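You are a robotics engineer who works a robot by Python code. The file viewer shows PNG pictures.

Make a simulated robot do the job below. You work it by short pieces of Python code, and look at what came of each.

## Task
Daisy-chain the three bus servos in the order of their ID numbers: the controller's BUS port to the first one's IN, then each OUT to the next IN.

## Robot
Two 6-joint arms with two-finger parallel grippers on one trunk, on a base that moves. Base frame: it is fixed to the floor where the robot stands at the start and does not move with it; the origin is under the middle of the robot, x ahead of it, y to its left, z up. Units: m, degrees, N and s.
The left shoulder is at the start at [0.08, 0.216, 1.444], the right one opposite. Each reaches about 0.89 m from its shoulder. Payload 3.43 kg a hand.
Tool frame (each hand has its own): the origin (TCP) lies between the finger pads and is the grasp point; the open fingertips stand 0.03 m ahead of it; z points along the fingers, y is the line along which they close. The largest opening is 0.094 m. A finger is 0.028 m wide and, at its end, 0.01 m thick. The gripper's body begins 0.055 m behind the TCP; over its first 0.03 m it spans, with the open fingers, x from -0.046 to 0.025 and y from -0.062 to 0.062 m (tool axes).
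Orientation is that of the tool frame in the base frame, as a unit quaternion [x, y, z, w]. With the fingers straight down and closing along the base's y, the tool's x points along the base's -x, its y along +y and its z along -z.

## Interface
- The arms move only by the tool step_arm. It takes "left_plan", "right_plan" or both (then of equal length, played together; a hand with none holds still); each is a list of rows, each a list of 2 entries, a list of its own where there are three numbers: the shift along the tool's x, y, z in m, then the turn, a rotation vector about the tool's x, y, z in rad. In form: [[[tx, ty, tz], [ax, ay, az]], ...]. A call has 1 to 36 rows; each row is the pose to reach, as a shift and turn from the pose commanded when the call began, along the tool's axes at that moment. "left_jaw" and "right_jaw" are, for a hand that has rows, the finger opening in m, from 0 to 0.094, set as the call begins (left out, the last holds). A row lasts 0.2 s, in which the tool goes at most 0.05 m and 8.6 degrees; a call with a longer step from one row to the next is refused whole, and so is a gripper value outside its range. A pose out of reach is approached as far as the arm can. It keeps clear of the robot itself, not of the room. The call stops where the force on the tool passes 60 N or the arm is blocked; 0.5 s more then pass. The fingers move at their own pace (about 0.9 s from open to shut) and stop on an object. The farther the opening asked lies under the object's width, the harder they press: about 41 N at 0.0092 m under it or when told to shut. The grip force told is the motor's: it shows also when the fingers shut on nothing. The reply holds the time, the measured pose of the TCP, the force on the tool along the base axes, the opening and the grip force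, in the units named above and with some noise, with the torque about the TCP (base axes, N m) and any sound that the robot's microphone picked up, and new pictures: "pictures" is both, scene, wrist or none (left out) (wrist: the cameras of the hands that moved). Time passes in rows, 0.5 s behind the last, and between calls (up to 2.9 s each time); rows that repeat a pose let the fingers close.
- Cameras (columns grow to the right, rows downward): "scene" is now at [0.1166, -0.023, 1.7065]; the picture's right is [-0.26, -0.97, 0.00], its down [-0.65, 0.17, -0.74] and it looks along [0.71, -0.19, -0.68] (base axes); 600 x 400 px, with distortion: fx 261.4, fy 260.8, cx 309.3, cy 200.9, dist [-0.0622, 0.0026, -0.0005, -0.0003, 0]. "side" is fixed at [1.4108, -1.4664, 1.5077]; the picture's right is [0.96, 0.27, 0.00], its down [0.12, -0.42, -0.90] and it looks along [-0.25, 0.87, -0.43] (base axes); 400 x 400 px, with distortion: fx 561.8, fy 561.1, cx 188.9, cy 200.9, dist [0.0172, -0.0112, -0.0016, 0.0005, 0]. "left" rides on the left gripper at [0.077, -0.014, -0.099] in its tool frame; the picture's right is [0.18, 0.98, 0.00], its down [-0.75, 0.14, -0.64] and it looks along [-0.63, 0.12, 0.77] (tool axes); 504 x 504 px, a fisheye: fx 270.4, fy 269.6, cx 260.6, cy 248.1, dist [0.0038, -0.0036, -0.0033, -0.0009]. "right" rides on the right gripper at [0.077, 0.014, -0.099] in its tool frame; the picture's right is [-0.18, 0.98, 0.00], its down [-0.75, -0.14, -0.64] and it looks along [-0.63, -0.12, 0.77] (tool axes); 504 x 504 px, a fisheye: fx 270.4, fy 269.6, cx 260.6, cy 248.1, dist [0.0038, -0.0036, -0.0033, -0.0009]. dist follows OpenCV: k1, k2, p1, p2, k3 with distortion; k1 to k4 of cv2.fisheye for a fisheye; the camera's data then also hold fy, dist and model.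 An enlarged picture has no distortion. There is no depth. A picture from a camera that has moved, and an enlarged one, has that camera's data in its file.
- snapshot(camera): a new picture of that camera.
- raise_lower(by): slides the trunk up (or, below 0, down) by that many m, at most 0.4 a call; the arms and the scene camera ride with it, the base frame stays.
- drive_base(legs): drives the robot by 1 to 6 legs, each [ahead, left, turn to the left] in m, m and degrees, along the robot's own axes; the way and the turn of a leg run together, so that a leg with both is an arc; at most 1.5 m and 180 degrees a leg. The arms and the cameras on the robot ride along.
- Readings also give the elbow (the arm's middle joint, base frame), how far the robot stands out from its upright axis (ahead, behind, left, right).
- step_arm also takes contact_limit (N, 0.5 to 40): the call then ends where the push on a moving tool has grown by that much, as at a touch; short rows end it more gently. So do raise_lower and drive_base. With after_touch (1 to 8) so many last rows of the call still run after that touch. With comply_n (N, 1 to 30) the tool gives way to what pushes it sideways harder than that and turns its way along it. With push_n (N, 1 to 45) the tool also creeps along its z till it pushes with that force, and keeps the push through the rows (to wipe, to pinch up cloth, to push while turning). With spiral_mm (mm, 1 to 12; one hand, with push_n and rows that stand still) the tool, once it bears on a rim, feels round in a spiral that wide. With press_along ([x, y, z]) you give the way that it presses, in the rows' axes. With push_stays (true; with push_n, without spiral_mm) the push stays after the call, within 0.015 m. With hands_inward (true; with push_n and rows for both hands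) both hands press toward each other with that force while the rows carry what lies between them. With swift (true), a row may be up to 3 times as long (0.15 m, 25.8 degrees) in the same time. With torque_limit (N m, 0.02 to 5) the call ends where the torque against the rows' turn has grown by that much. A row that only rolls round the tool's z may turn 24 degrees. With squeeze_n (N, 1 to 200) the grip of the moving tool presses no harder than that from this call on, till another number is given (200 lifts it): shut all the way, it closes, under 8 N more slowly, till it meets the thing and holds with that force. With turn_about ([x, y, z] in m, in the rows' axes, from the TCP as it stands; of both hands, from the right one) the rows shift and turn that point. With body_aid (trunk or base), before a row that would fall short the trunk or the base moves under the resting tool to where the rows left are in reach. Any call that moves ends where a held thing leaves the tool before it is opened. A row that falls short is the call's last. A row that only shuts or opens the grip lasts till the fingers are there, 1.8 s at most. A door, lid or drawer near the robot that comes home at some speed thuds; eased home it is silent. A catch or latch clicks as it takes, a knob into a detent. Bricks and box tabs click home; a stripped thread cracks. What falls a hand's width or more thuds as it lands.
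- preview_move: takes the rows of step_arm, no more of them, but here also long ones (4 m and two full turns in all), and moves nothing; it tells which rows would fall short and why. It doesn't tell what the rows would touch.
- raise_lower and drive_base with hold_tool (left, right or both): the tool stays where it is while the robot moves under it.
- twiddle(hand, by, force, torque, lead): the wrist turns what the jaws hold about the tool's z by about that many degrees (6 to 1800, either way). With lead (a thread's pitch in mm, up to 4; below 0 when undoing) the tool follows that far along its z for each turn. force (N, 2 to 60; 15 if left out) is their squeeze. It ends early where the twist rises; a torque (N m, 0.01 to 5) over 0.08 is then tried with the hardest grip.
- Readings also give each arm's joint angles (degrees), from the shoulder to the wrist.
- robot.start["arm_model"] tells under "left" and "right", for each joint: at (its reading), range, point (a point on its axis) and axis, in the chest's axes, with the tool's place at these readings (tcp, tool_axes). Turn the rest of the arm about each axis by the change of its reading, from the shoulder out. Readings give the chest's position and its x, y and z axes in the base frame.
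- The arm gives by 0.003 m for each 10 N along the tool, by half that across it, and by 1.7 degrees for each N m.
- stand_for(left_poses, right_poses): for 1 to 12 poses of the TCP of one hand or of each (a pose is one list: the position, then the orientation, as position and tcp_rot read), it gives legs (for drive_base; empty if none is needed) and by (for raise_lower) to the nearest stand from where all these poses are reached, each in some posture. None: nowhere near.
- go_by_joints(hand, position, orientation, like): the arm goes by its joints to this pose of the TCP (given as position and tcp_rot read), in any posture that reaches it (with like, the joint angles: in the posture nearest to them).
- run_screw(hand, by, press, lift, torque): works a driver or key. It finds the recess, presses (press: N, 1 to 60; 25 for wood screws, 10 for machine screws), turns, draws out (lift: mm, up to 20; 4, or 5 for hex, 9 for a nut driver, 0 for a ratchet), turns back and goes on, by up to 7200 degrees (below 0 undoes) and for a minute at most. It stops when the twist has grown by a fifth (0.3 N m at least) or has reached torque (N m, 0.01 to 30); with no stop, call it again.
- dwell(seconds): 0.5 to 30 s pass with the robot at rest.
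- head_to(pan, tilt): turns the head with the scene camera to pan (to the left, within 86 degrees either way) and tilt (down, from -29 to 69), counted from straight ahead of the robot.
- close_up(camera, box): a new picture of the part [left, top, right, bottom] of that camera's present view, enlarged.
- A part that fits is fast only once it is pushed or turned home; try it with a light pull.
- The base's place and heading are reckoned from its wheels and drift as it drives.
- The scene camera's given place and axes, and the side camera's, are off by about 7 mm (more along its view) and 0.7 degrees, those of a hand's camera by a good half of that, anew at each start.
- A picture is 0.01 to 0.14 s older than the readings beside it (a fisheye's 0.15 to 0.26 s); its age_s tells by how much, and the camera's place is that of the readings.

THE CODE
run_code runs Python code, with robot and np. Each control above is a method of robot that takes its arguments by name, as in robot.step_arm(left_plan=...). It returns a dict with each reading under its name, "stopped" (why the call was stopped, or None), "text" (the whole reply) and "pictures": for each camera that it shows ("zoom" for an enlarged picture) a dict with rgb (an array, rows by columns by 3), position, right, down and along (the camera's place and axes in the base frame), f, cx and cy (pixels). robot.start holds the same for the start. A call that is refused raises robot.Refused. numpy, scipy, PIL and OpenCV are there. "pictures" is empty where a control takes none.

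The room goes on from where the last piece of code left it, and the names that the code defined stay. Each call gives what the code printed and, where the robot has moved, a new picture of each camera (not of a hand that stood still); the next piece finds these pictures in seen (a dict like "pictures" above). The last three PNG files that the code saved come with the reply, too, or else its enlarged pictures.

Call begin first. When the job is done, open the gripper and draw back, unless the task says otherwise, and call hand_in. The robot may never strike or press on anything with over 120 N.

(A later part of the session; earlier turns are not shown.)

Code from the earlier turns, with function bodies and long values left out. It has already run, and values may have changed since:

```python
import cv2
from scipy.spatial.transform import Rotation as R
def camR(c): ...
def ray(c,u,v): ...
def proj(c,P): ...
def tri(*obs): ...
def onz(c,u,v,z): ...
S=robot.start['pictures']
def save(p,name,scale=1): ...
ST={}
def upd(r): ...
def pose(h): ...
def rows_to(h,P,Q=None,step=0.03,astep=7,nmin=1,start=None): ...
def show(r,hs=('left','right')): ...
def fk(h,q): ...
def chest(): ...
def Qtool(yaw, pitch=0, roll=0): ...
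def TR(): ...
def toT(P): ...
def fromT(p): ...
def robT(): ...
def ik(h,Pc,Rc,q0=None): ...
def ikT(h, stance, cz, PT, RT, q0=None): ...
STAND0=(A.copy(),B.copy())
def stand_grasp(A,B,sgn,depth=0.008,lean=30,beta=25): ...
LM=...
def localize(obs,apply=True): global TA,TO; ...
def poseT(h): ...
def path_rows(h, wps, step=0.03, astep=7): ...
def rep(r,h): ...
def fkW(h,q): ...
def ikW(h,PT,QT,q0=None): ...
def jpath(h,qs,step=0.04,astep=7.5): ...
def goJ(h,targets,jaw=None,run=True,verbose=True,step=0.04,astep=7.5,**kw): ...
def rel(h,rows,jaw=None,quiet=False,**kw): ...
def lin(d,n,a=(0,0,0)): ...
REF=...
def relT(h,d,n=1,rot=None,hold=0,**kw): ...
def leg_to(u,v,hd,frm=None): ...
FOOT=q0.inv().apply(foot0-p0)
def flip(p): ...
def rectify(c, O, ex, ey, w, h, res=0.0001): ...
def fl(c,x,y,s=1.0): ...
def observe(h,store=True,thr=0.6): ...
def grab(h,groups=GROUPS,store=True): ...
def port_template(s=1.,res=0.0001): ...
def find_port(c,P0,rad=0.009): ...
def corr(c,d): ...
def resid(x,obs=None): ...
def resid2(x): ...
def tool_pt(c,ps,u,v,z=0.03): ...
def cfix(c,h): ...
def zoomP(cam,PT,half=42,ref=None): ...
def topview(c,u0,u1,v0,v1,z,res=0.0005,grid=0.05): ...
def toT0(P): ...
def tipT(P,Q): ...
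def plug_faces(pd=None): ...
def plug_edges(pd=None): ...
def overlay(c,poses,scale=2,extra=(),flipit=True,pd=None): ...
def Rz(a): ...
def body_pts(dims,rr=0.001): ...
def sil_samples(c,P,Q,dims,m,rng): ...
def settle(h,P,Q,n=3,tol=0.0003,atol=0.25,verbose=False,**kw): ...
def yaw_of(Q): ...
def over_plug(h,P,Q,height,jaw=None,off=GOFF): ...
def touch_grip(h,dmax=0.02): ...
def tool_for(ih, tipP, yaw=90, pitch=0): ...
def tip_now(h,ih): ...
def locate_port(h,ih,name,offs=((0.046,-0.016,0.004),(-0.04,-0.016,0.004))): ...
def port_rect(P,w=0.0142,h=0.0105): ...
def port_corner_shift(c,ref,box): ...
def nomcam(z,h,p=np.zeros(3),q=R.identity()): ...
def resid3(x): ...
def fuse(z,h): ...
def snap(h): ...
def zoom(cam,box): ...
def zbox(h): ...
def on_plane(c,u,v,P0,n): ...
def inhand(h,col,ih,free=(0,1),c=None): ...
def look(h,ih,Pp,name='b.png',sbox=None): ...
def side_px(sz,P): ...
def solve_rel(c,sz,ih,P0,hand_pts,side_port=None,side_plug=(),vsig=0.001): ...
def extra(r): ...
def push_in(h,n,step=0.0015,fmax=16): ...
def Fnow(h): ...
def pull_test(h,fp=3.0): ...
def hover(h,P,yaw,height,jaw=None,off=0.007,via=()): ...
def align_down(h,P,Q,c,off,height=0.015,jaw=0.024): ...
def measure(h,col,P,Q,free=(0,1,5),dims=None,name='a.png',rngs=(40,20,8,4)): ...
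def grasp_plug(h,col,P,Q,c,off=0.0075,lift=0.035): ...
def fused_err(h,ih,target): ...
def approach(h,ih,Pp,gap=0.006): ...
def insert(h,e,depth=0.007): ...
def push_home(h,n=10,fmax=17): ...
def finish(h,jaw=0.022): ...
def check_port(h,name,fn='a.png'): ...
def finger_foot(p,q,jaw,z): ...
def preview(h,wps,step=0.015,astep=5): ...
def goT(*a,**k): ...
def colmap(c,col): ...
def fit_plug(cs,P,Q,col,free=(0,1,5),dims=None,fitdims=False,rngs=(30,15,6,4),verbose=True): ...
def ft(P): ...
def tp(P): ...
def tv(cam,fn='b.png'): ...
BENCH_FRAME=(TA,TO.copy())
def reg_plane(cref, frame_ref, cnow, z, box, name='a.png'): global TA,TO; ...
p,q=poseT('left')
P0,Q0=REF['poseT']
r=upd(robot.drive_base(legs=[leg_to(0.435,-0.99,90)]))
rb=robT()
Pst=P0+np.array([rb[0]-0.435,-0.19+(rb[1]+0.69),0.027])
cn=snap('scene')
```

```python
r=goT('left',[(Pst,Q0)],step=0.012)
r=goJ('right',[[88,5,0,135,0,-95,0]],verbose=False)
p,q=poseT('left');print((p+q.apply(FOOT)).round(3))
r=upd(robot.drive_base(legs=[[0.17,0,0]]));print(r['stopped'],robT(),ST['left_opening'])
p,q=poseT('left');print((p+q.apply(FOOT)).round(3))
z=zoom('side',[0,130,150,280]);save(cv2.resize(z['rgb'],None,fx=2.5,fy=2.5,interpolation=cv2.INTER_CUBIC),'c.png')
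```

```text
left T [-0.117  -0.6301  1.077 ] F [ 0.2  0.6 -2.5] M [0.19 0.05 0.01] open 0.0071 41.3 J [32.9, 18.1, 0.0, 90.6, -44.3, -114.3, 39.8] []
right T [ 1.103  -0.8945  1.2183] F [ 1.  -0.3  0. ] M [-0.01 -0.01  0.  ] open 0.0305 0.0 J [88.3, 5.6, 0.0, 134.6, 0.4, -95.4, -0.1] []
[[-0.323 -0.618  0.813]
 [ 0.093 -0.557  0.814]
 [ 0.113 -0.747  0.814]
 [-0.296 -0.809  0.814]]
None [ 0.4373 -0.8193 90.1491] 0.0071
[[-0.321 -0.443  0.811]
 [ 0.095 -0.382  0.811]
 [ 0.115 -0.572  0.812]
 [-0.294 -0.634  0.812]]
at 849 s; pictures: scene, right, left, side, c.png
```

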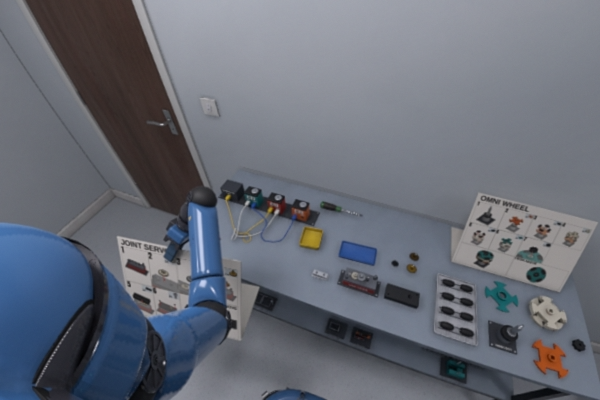

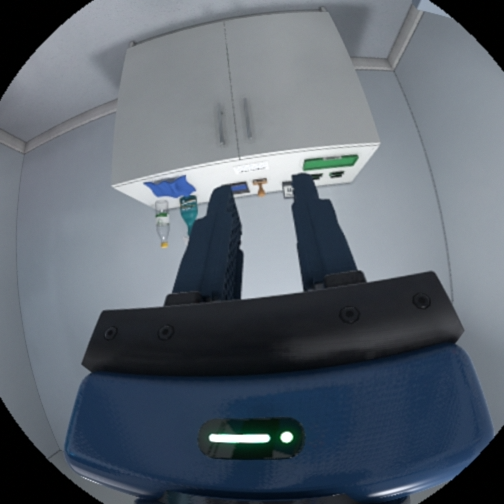

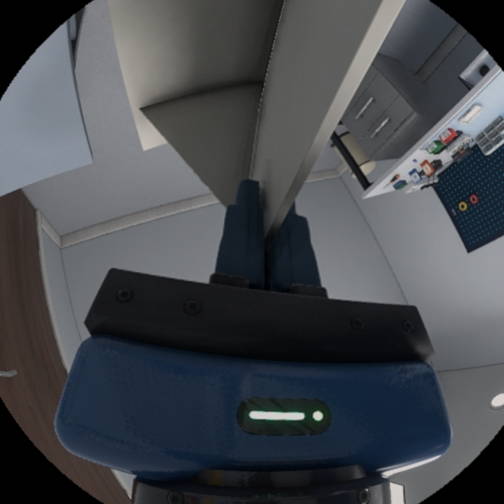

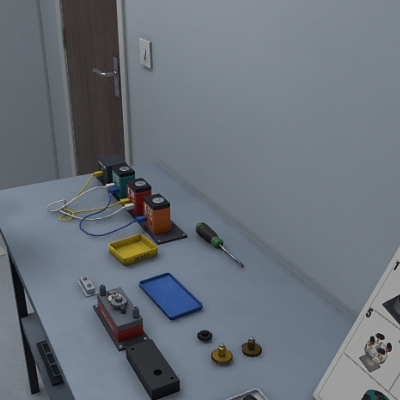

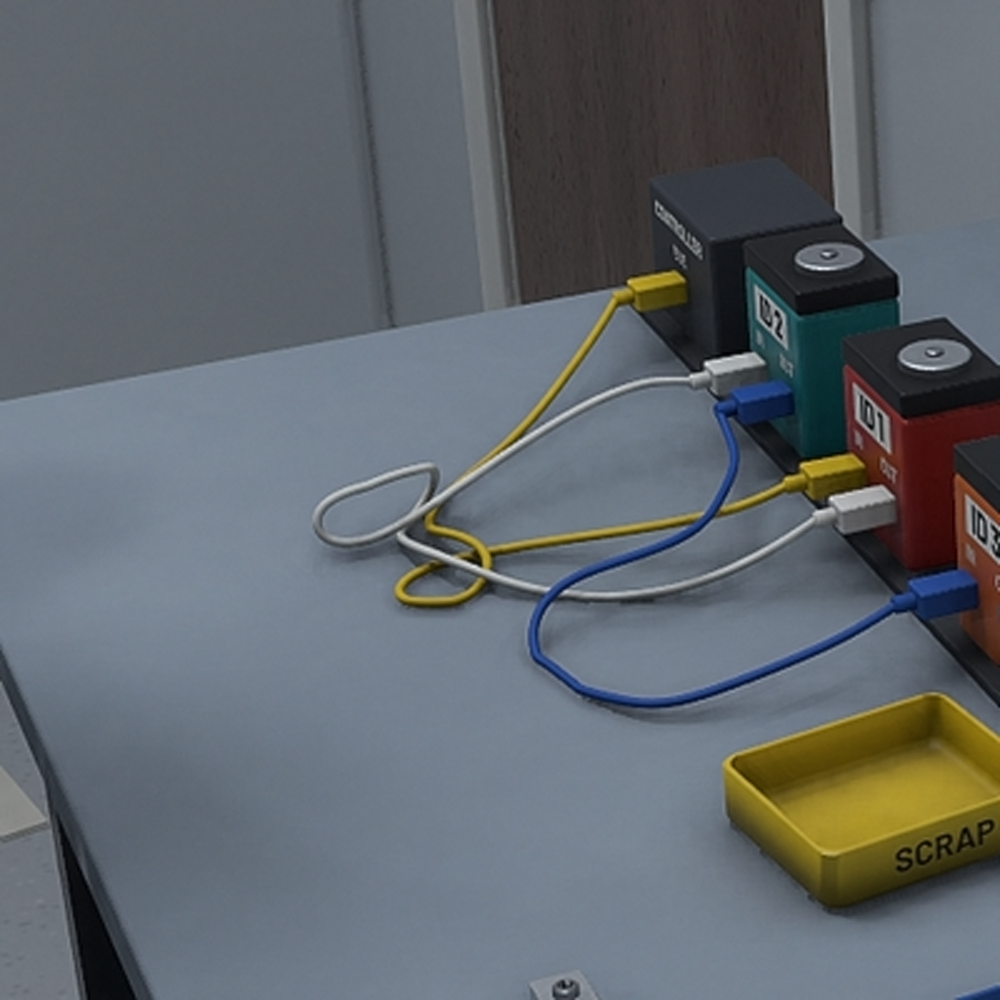

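```python
print(ST['trunk travel left (down, up)'])
r=upd(robot.raise_lower(by=0.006));print(poseT('left')[0])
r=upd(robot.drive_base(legs=[[0.125,0,0]],contact_limit=3));print(r['stopped'],robT(),ST['left_opening'],Fnow('left'))
p,q=poseT('left');print(p,(p+q.apply(FOOT)).round(3))
z=zoom('side',[0,130,150,280]);save(cv2.resize(z['rgb'],None,fx=2.5,fy=2.5,interpolation=cv2.INTER_CUBIC),'c.png')
cn=snap('scene')
save(cv2.resize(cn['rgb'],(1800,1200),interpolation=cv2.INTER_CUBIC),'a.png')
```

```text
[-0.831, 0.009]
[-0.1156 -0.455   1.0846]
None [ 0.4377 -0.695  90.5491] 0.0071 [ 0.34   -0.3666 -2.4   ]
[-0.1181 -0.3306  1.0841] [[-0.324 -0.32   0.818]
 [ 0.092 -0.258  0.818]
 [ 0.112 -0.448  0.819]
 [-0.296 -0.511  0.819]]
at 852 s; pictures: scene, right, left, side, c.png, a.png
```

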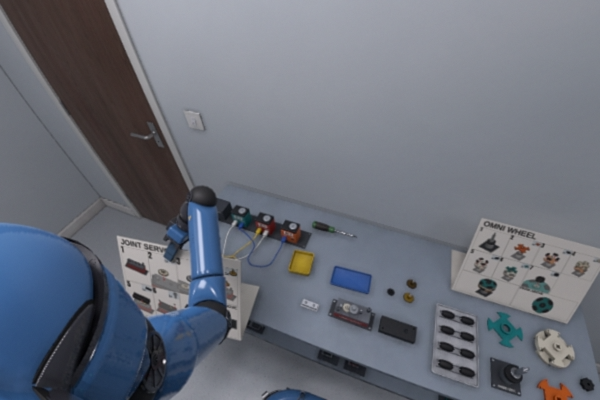

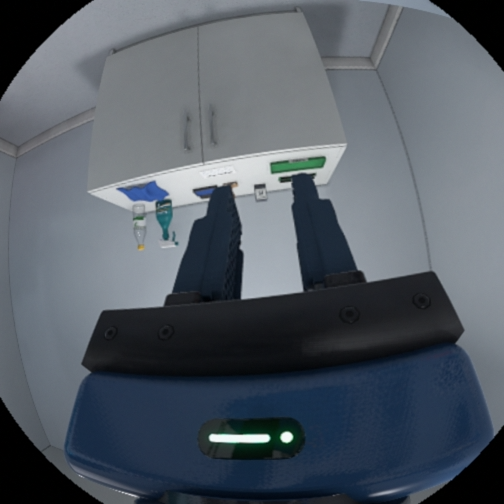

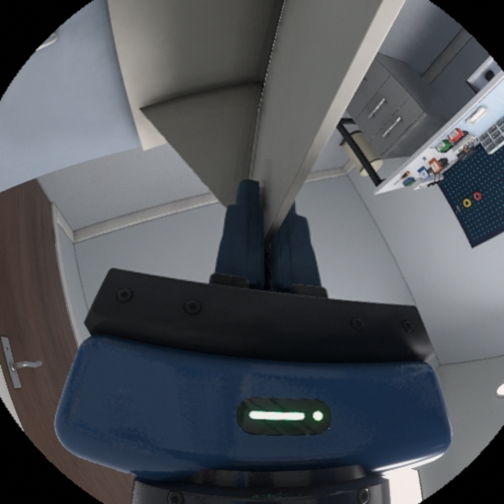

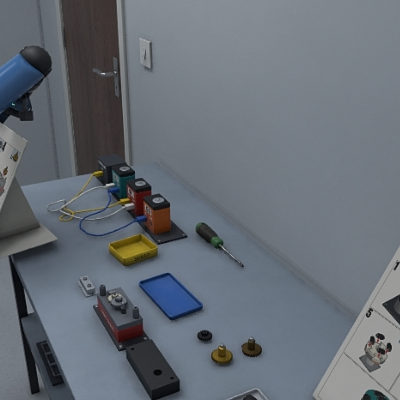

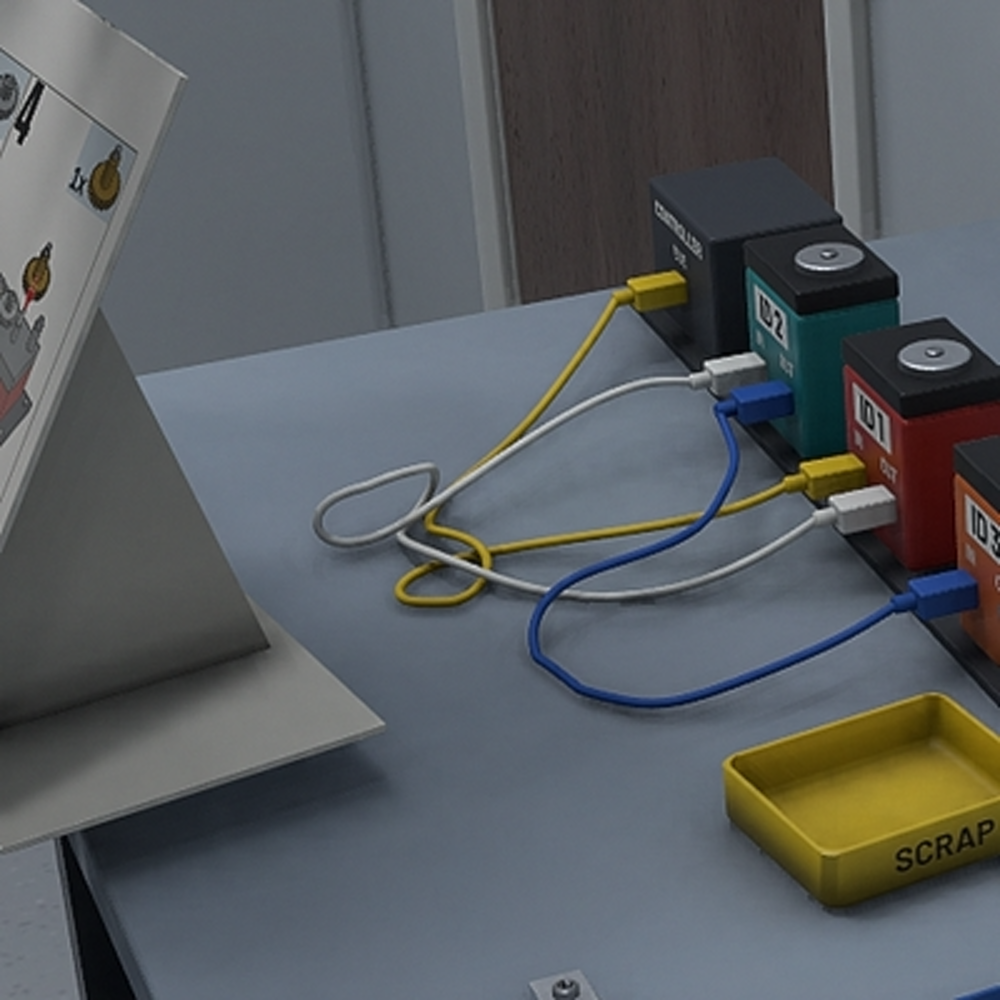

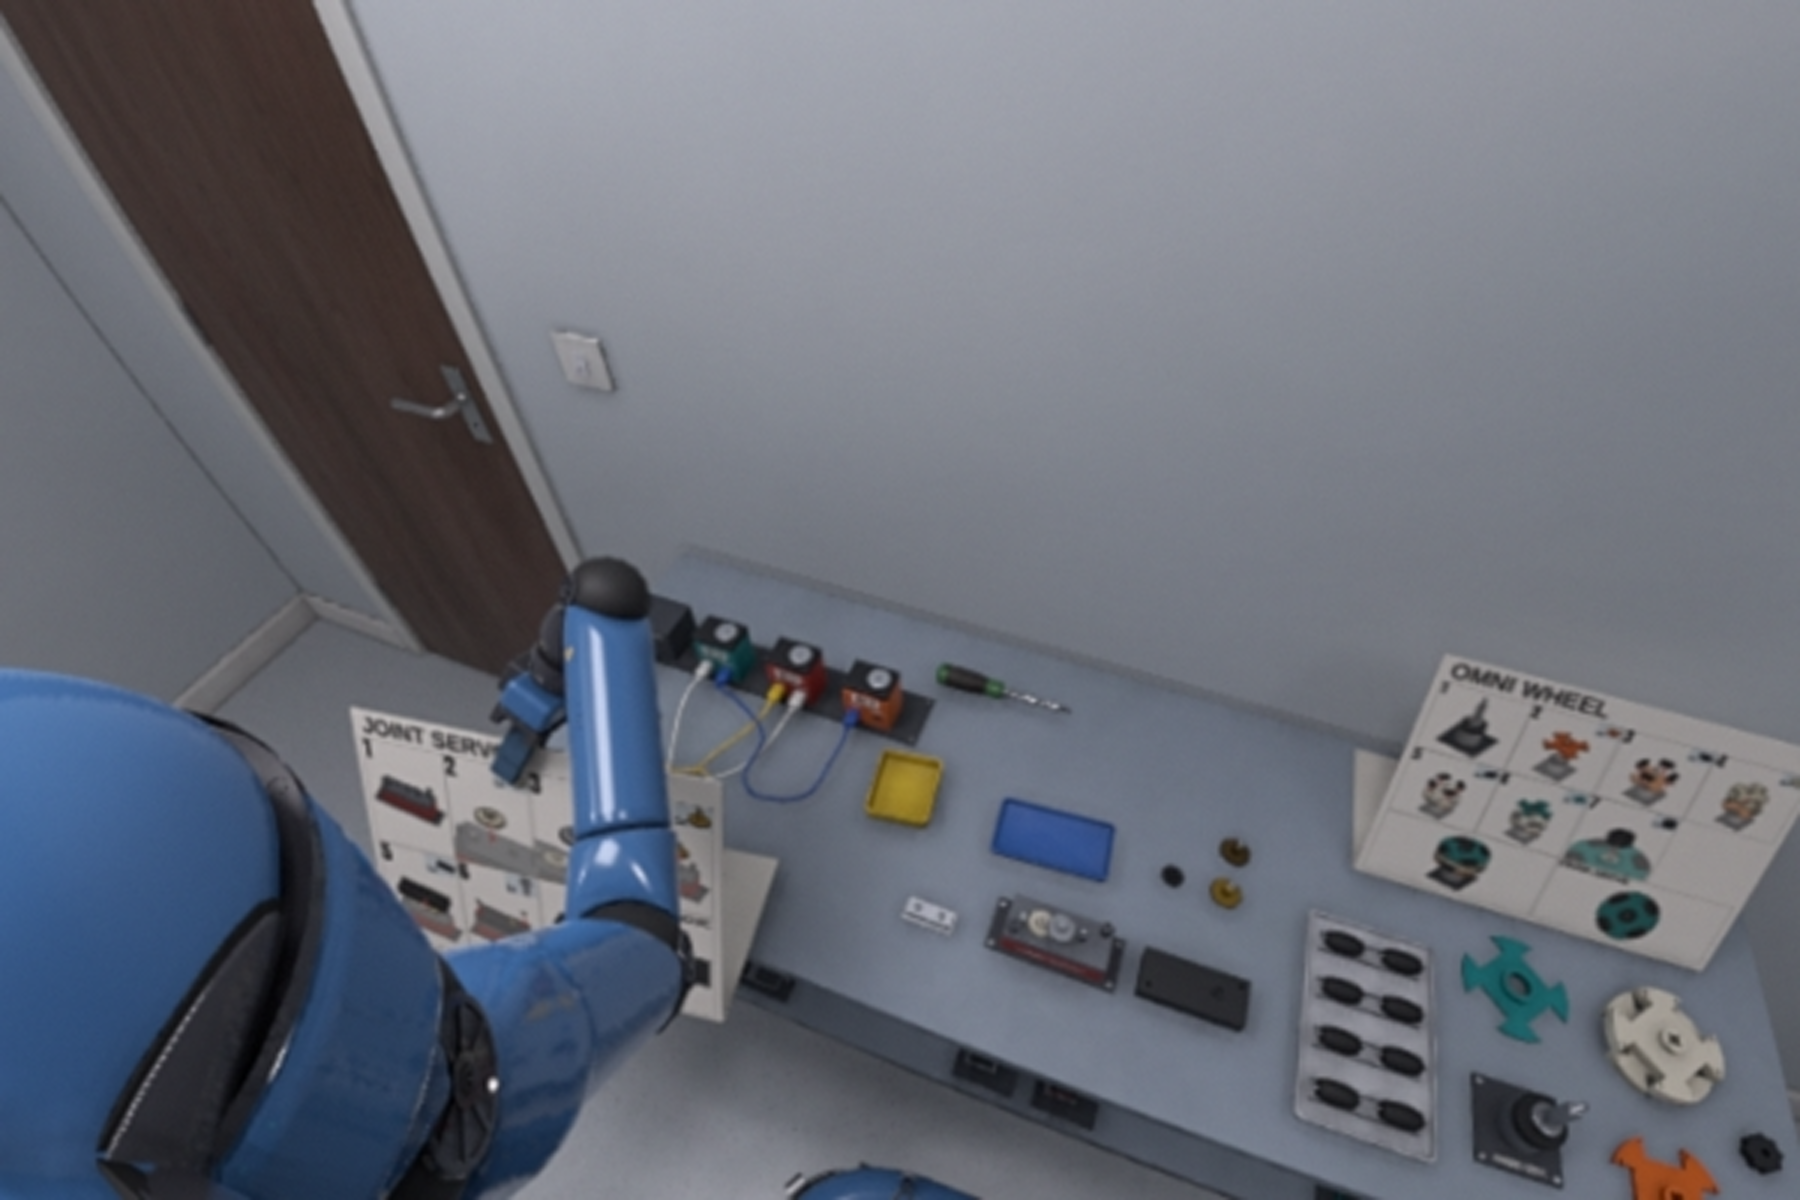

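```python
localize([(n,cn,(u-1)/3,(v-1)/3) for n,(u,v) in dict(h2=(727,632),h1=(801,655),h3=(880,679),tip=(1070,711),gear=(1172,875)).items()])
print(robT());p,q=poseT('left');print(p,(p+q.apply(FOOT)).round(3),np.degrees((Q0*q.inv()).as_rotvec()).round(2))
eS=STAND0[1]-STAND0[0];eS[2]=0;eS/=np.linalg.norm(eS)
Qs=R.from_rotvec(-np.radians(1.0)*eS)*Q0
r=goT('left',[(np.array([P0[0],p[1],1.068]),Qs)]*2,step=0.004,contact_limit=2)
upd(robot.dwell(seconds=1));print(ST['left_mean force'] if 'left_mean force' in ST else None,Fnow('left'))
z=zoom('side',[0,190,80,270]);save(cv2.resize(z['rgb'],None,fx=2.5,fy=2.5,interpolation=cv2.INTER_CUBIC),'c.png')
```

```text
TA -42.86108561445032 TO [ 0.8306 -0.1507] res [[-0.001, 0.002], [-0.002, 0.0], [0.0, -0.001], [0.001, 0.0], [0.001, -0.002]]
[ 0.4355 -0.6967 90.5611]
[-0.1204 -0.3323  1.0841] [[-0.326 -0.322  0.818]
 [ 0.09  -0.26   0.818]
 [ 0.11  -0.45   0.819]
 [-0.299 -0.513  0.819]] [ 0.25  0.05 -0.16]
left T [-0.1184 -0.3331  1.0676] F [ 0.2  0.2 -3. ] M [0.13 0.04 0.  ] open 0.0071 40.7 J [32.6, 17.7, 0.0, 88.4, -43.8, -112.9, 41.6] []
[0.28, 0.03, -2.77] [-0.3765  1.2877 -2.4   ]
at 855 s; pictures: scene, left, side, c.png
```

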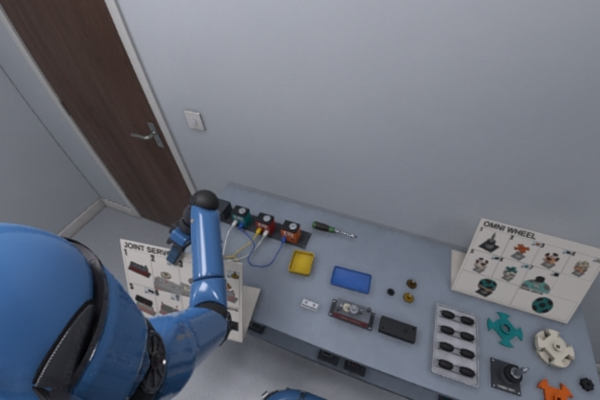

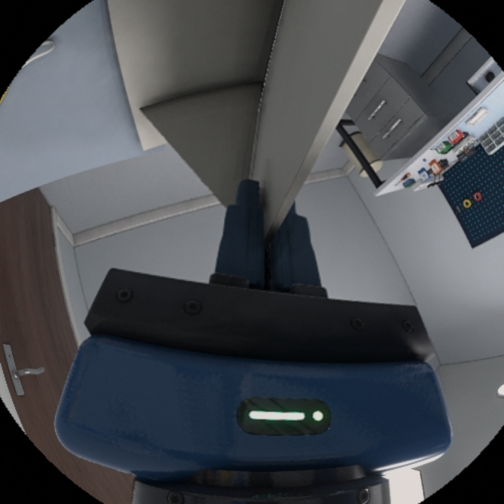

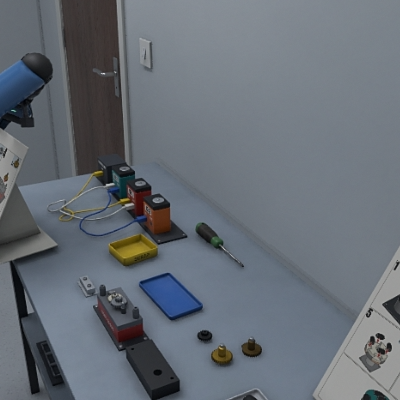

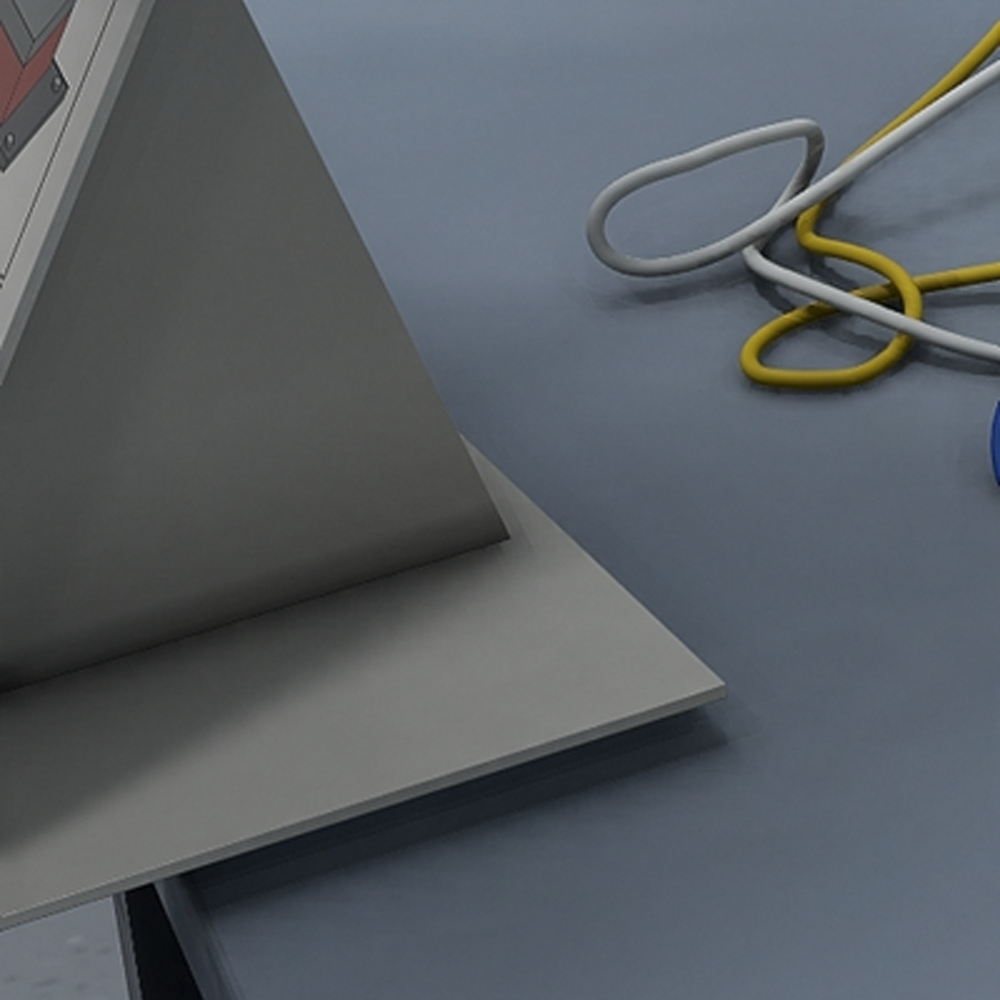

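```python
def Fm(h='left'): return TR().inv().apply(ST[h+'_mean force'])
r=relT('left',[0,0,-0.006],4,hold=4,quiet=True);print(poseT('left')[0],Fm().round(2))
for i in range(10):
    if Fm()[2]>-1.9: break
    r=relT('left',[0,0,-0.0011],1,hold=4,quiet=True);print(poseT('left')[0],Fm().round(2),TR().inv().apply(r['left_ft_torque']).round(2))
z=zoom('side',[0,190,80,270]);c=zoom('left',[40,40,200,200])
save(np.hstack([cv2.resize(z['rgb'],(950,950),interpolation=cv2.INTER_CUBIC),cv2.resize(c['rgb'],(950,950),interpolation=cv2.INTER_CUBIC)]),'c.png')
```

```text
[-0.1187 -0.3324  1.0615] [ 0.06  0.15 -2.49]
[-0.1177 -0.3312  1.0613] [-0.27  0.03 -3.25] [ 0.15  0.04 -0.01]
[-0.1181 -0.3332  1.0603] [-0.09 -0.1  -2.88] [0.15 0.07 0.02]
[-0.1183 -0.3329  1.0581] [-0.32 -0.08 -2.8 ] [ 0.15  0.02 -0.01]
[-0.1179 -0.3319  1.0578] [ 0.16 -0.1  -2.73] [ 0.18  0.01 -0.01]
[-0.1185 -0.3326  1.0563] [ 0.23 -0.04 -2.3 ] [0.14 0.16 0.03]
[-0.1187 -0.3325  1.056 ] [ 0.13 -0.03 -0.87] [0.19 0.11 0.01]
at 864 s; pictures: scene, left, side, c.png
```

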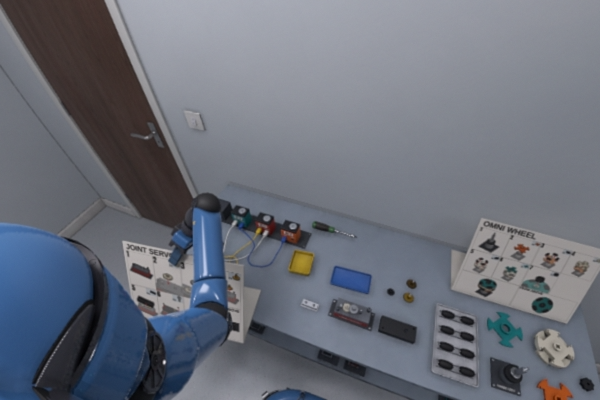

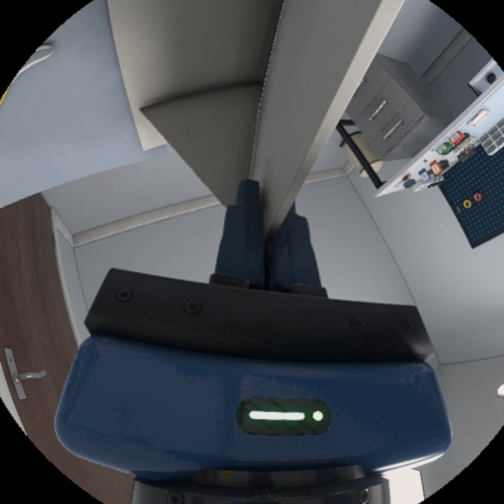

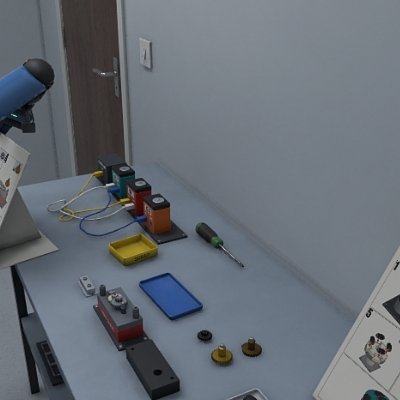

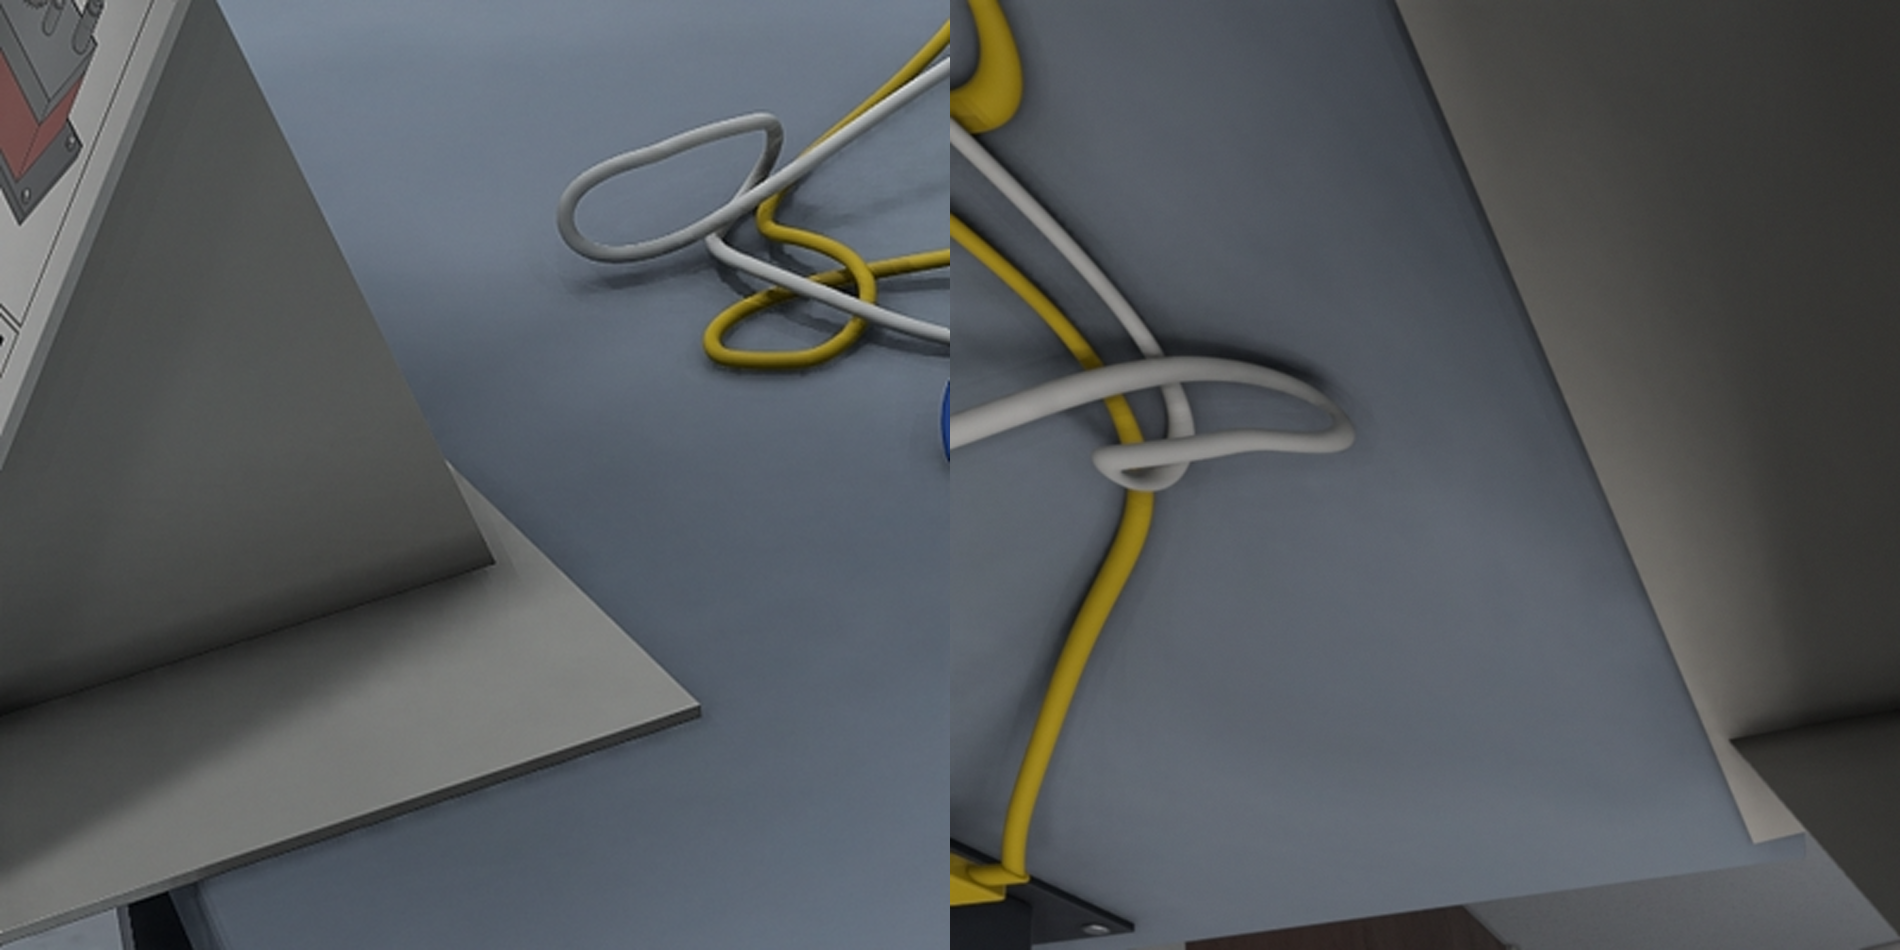

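```python
def slide(n,step=0.01):
    for i in range(n):
        F=Fm();dz=float(np.clip((F[2]+0.8)*0.0003,-0.0008,0.0012))
        r=relT('left',[0,step,dz],3,hold=3,quiet=True,contact_limit=6)
        print((poseT('left')[0]*1000).round(1),Fm().round(2),TR().inv().apply(r['left_ft_torque']).round(2),r['left_opening'],extra(r))
        if r['stopped'] or Fm()[1]<-3.5: break
def watch():
    z=zoom('side',[30,160,160,260]);c=zoom('left',[0,0,220,220])
    a=z['rgb'];a=cv2.resize(a,(int(800*a.shape[1]/a.shape[0]),800),interpolation=cv2.INTER_CUBIC)
    save(np.hstack([a,cv2.resize(c['rgb'],(800,800),interpolation=cv2.INTER_CUBIC)]),'c.png')
slide(7);watch()
```

```text
[-117.5 -321.5 1056.8] [-0.47 -0.98  1.13] [0.06 0.08 0.03] 0.0071 []
[-117.1 -312.  1056. ] [ 0.02 -0.14 -2.15] [0.16 0.12 0.05] 0.0071 []
[-117.4 -302.5 1056.4] [-0.22 -0.69  0.37] [0.09 0.14 0.06] 0.0071 []
[-118.5 -292.  1055.8] [ 0.09  0.02 -2.55] [0.12 0.12 0.02] 0.0071 []
[-116.3 -282.2 1054.9] [ 0.32 -0.33  0.11] [0.08 0.13 0.04] 0.0071 []
[-116.2 -272.  1054.9] [-0.17 -0.99  1.52] [0.07 0.06 0.03] 0.0071 []
[-118.4 -263.4 1057.1] [ 0.11  0.43 -2.07] [ 0.17  0.13 -0.02] 0.0071 []
at 874 s; pictures: scene, left, side, c.png
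```

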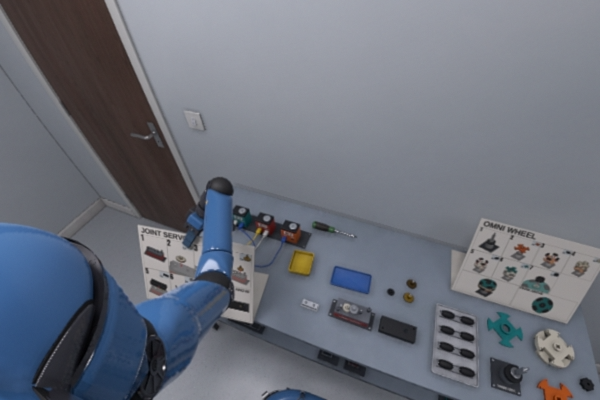

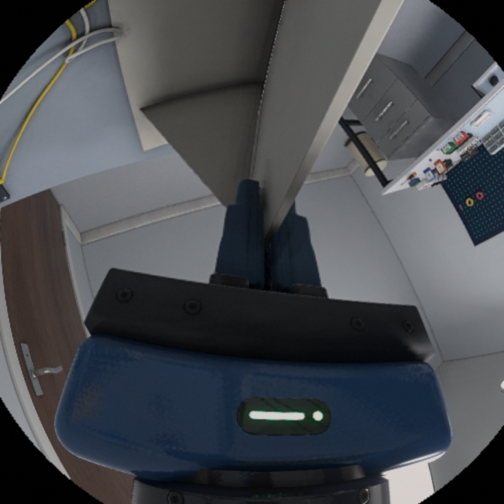

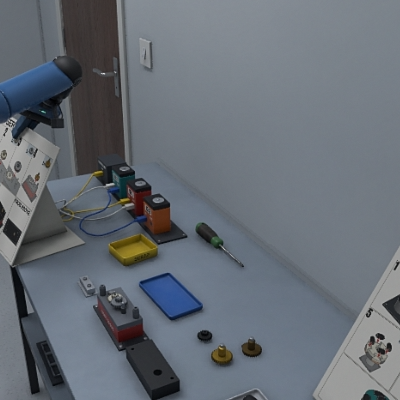

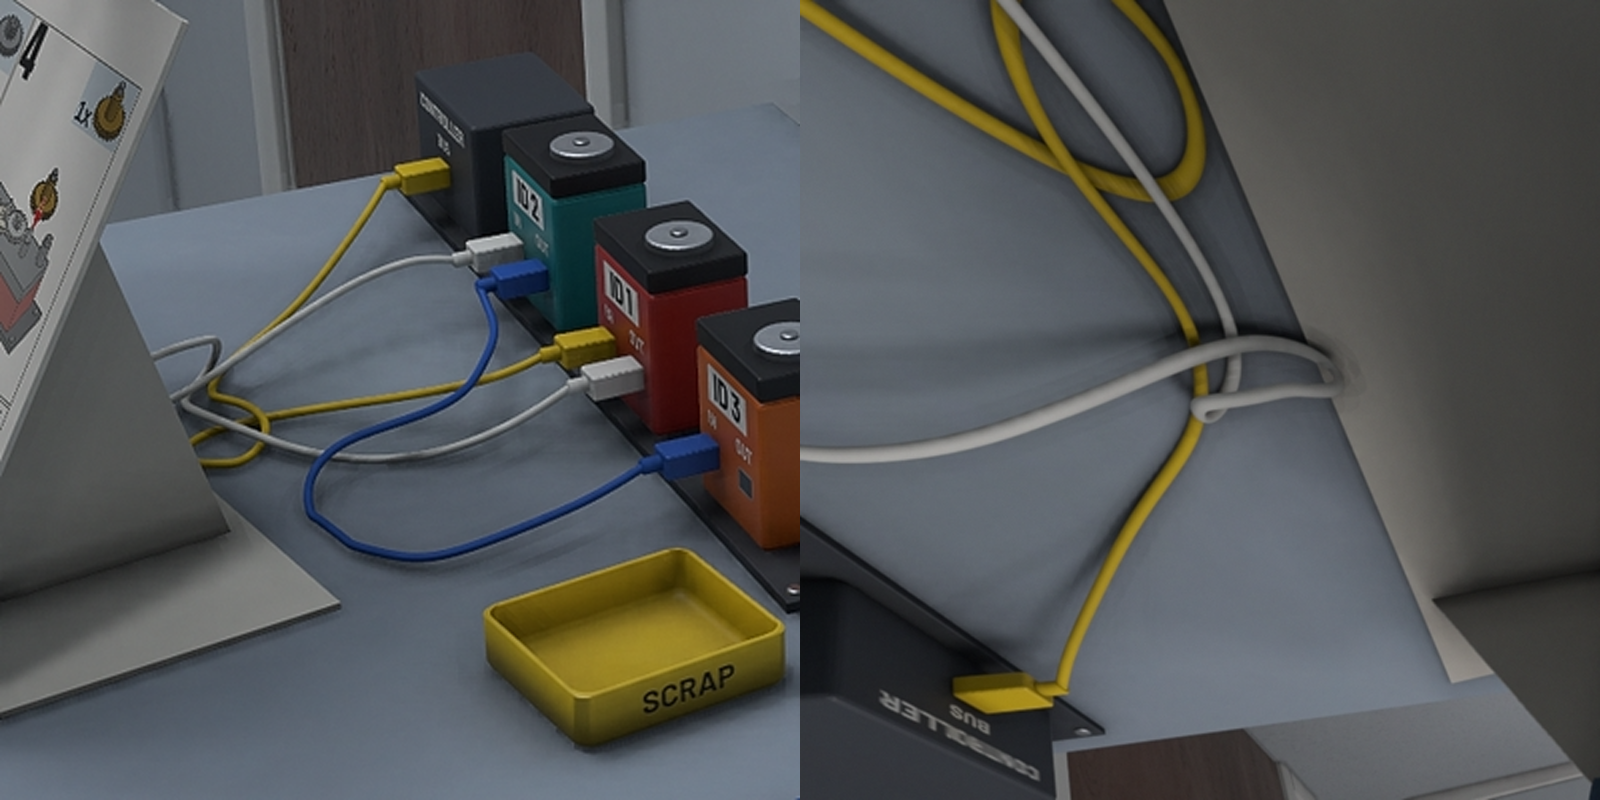

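```python
slide(5);watch()
```

```text
[-117.8 -253.2 1056.4] [ 0.31 -0.76 -2.19] [ 0.16  0.06 -0.01] 0.0071 []
[-117.2 -241.1 1055.7] [ 0.33 -0.42 -2.18] [ 0.11  0.09 -0.02] 0.0071 []
[-116.7 -231.8 1055.2] [-0.27 -1.62  1.22] [0.   0.08 0.03] 0.0071 []
[-116.3 -222.5 1056.4] [-0.47 -1.3   1.3 ] [-0.02  0.1  -0.04] 0.0071 []
[-116.7 -212.8 1056.2] [ 0.16 -0.54 -2.15] [ 0.06  0.08 -0.03] 0.0071 []
at 881 s; pictures: scene, left, side, c.png
```

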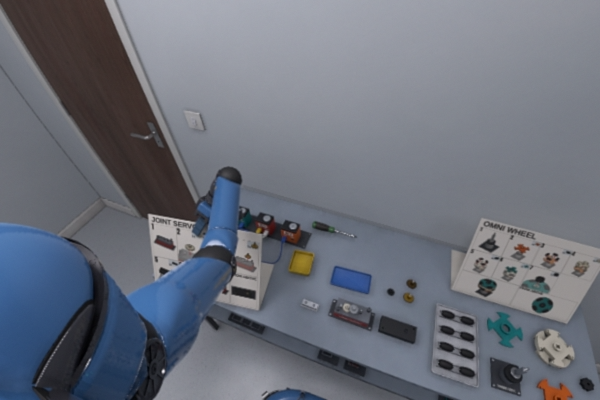

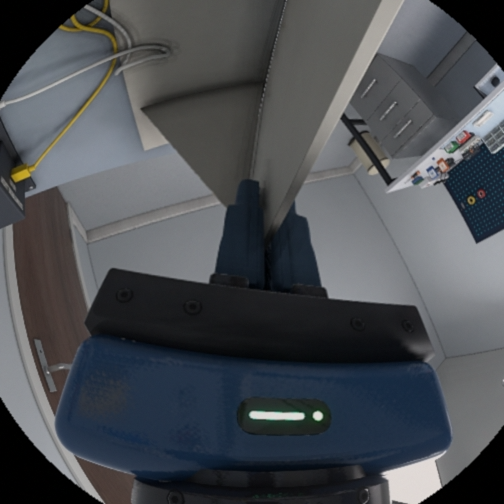

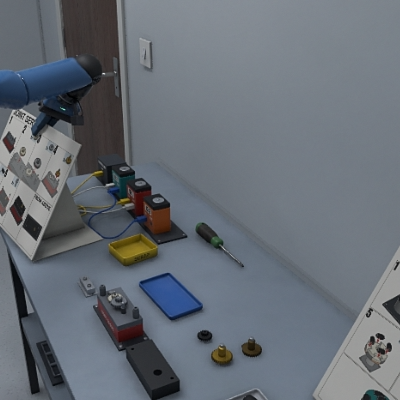

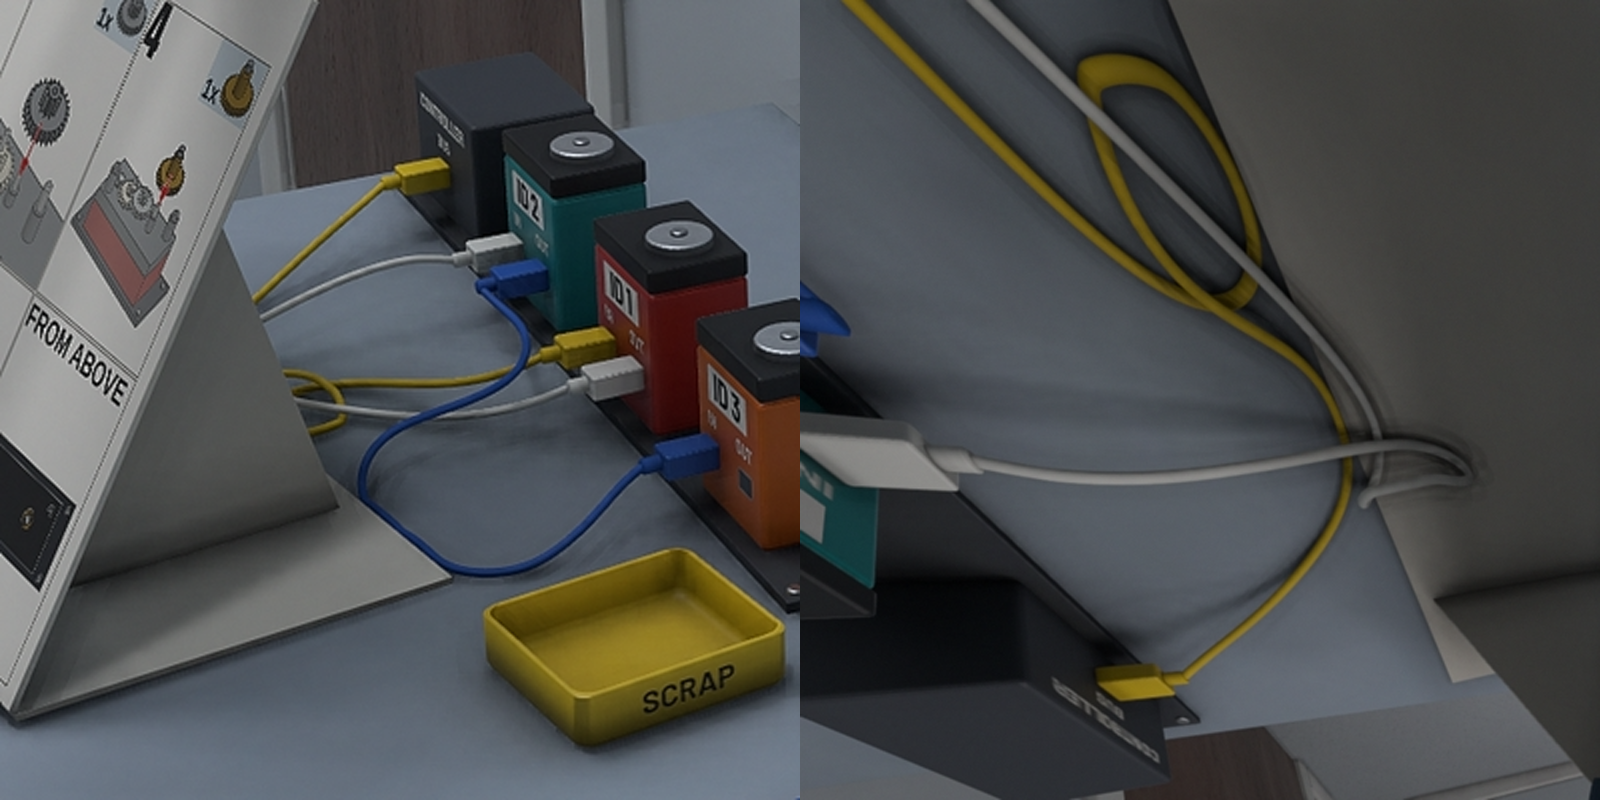

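```python
slide(3);watch()
```

```text
[-117.4 -202.1 1055.6] [-0.38 -0.74 -0.51] [ 0.03  0.06 -0.06] 0.0071 []
[-114.9 -192.6 1056.3] [-0.42 -1.69  0.68] [-0.04  0.07 -0.05] 0.0071 []
[-116.7 -183.  1057.5] [-0.04 -1.48  0.82] [-0.06  0.11 -0.07] 0.0071 []
at 885 s; pictures: scene, left, side, c.png
```

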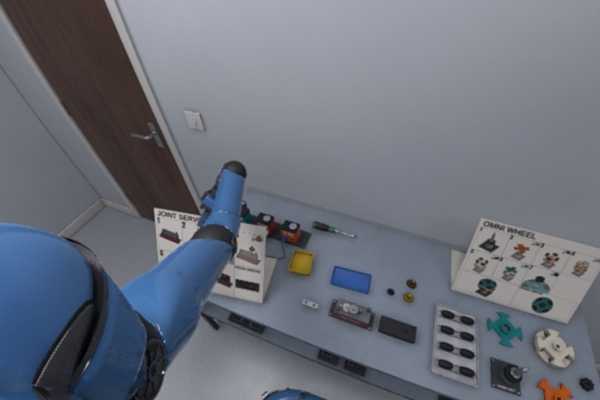

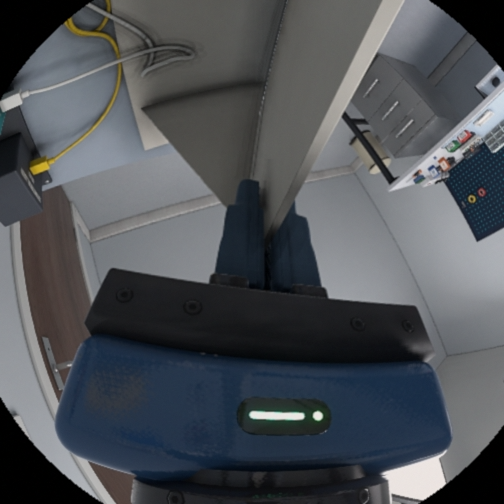

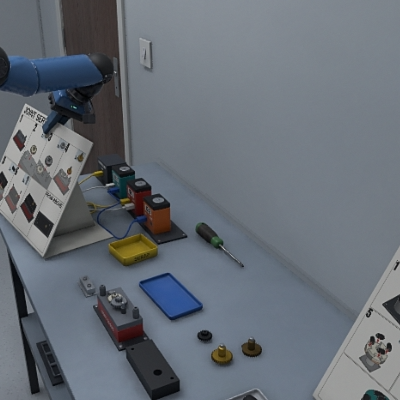

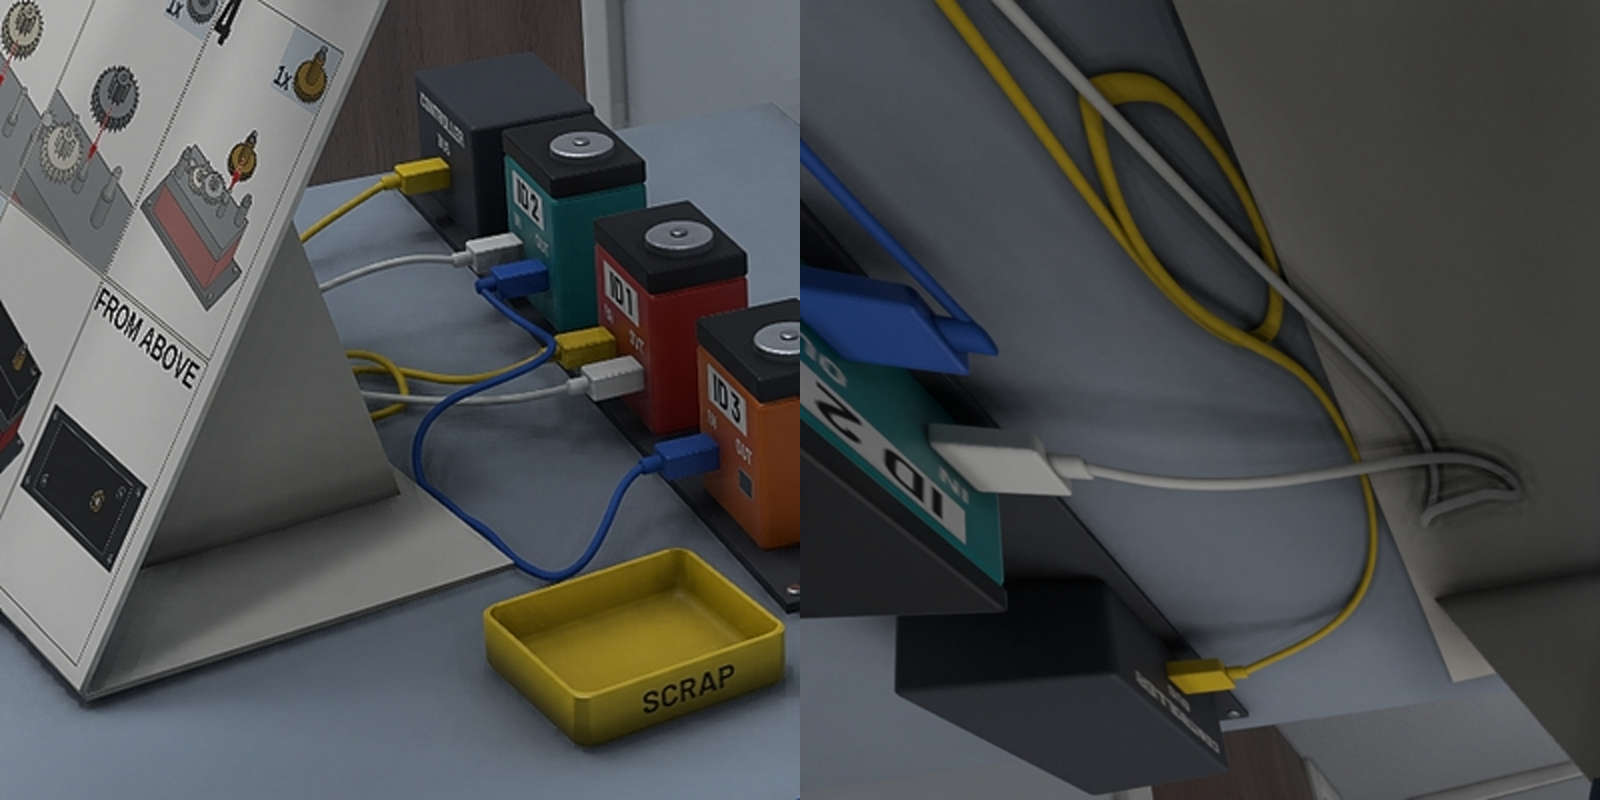

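```python
slide(3,0.008);watch()
cs=robot.snapshot(camera='side')['pictures']['side']
a=cv2.resize(S['side']['rgb'][80:280,0:200],(950,950),interpolation=cv2.INTER_CUBIC);b=cv2.resize(cs['rgb'][80:280,0:200],(950,950),interpolation=cv2.INTER_CUBIC)
save(np.hstack([a,b]),'a.png')
```

```text
[-116.3 -173.7 1055.9] [-0.21 -1.15 -0.6 ] [ 0.    0.06 -0.08] 0.0071 []
[-116.6 -167.3 1056. ] [-0.07 -0.42 -2.32] [ 0.02  0.07 -0.04] 0.0071 []
[-117.6 -158.7 1056.3] [ 0.11 -0.54 -2.38] [ 0.07  0.08 -0.01] 0.0071 []
at 889 s; pictures: scene, left, side, c.png, a.png
```

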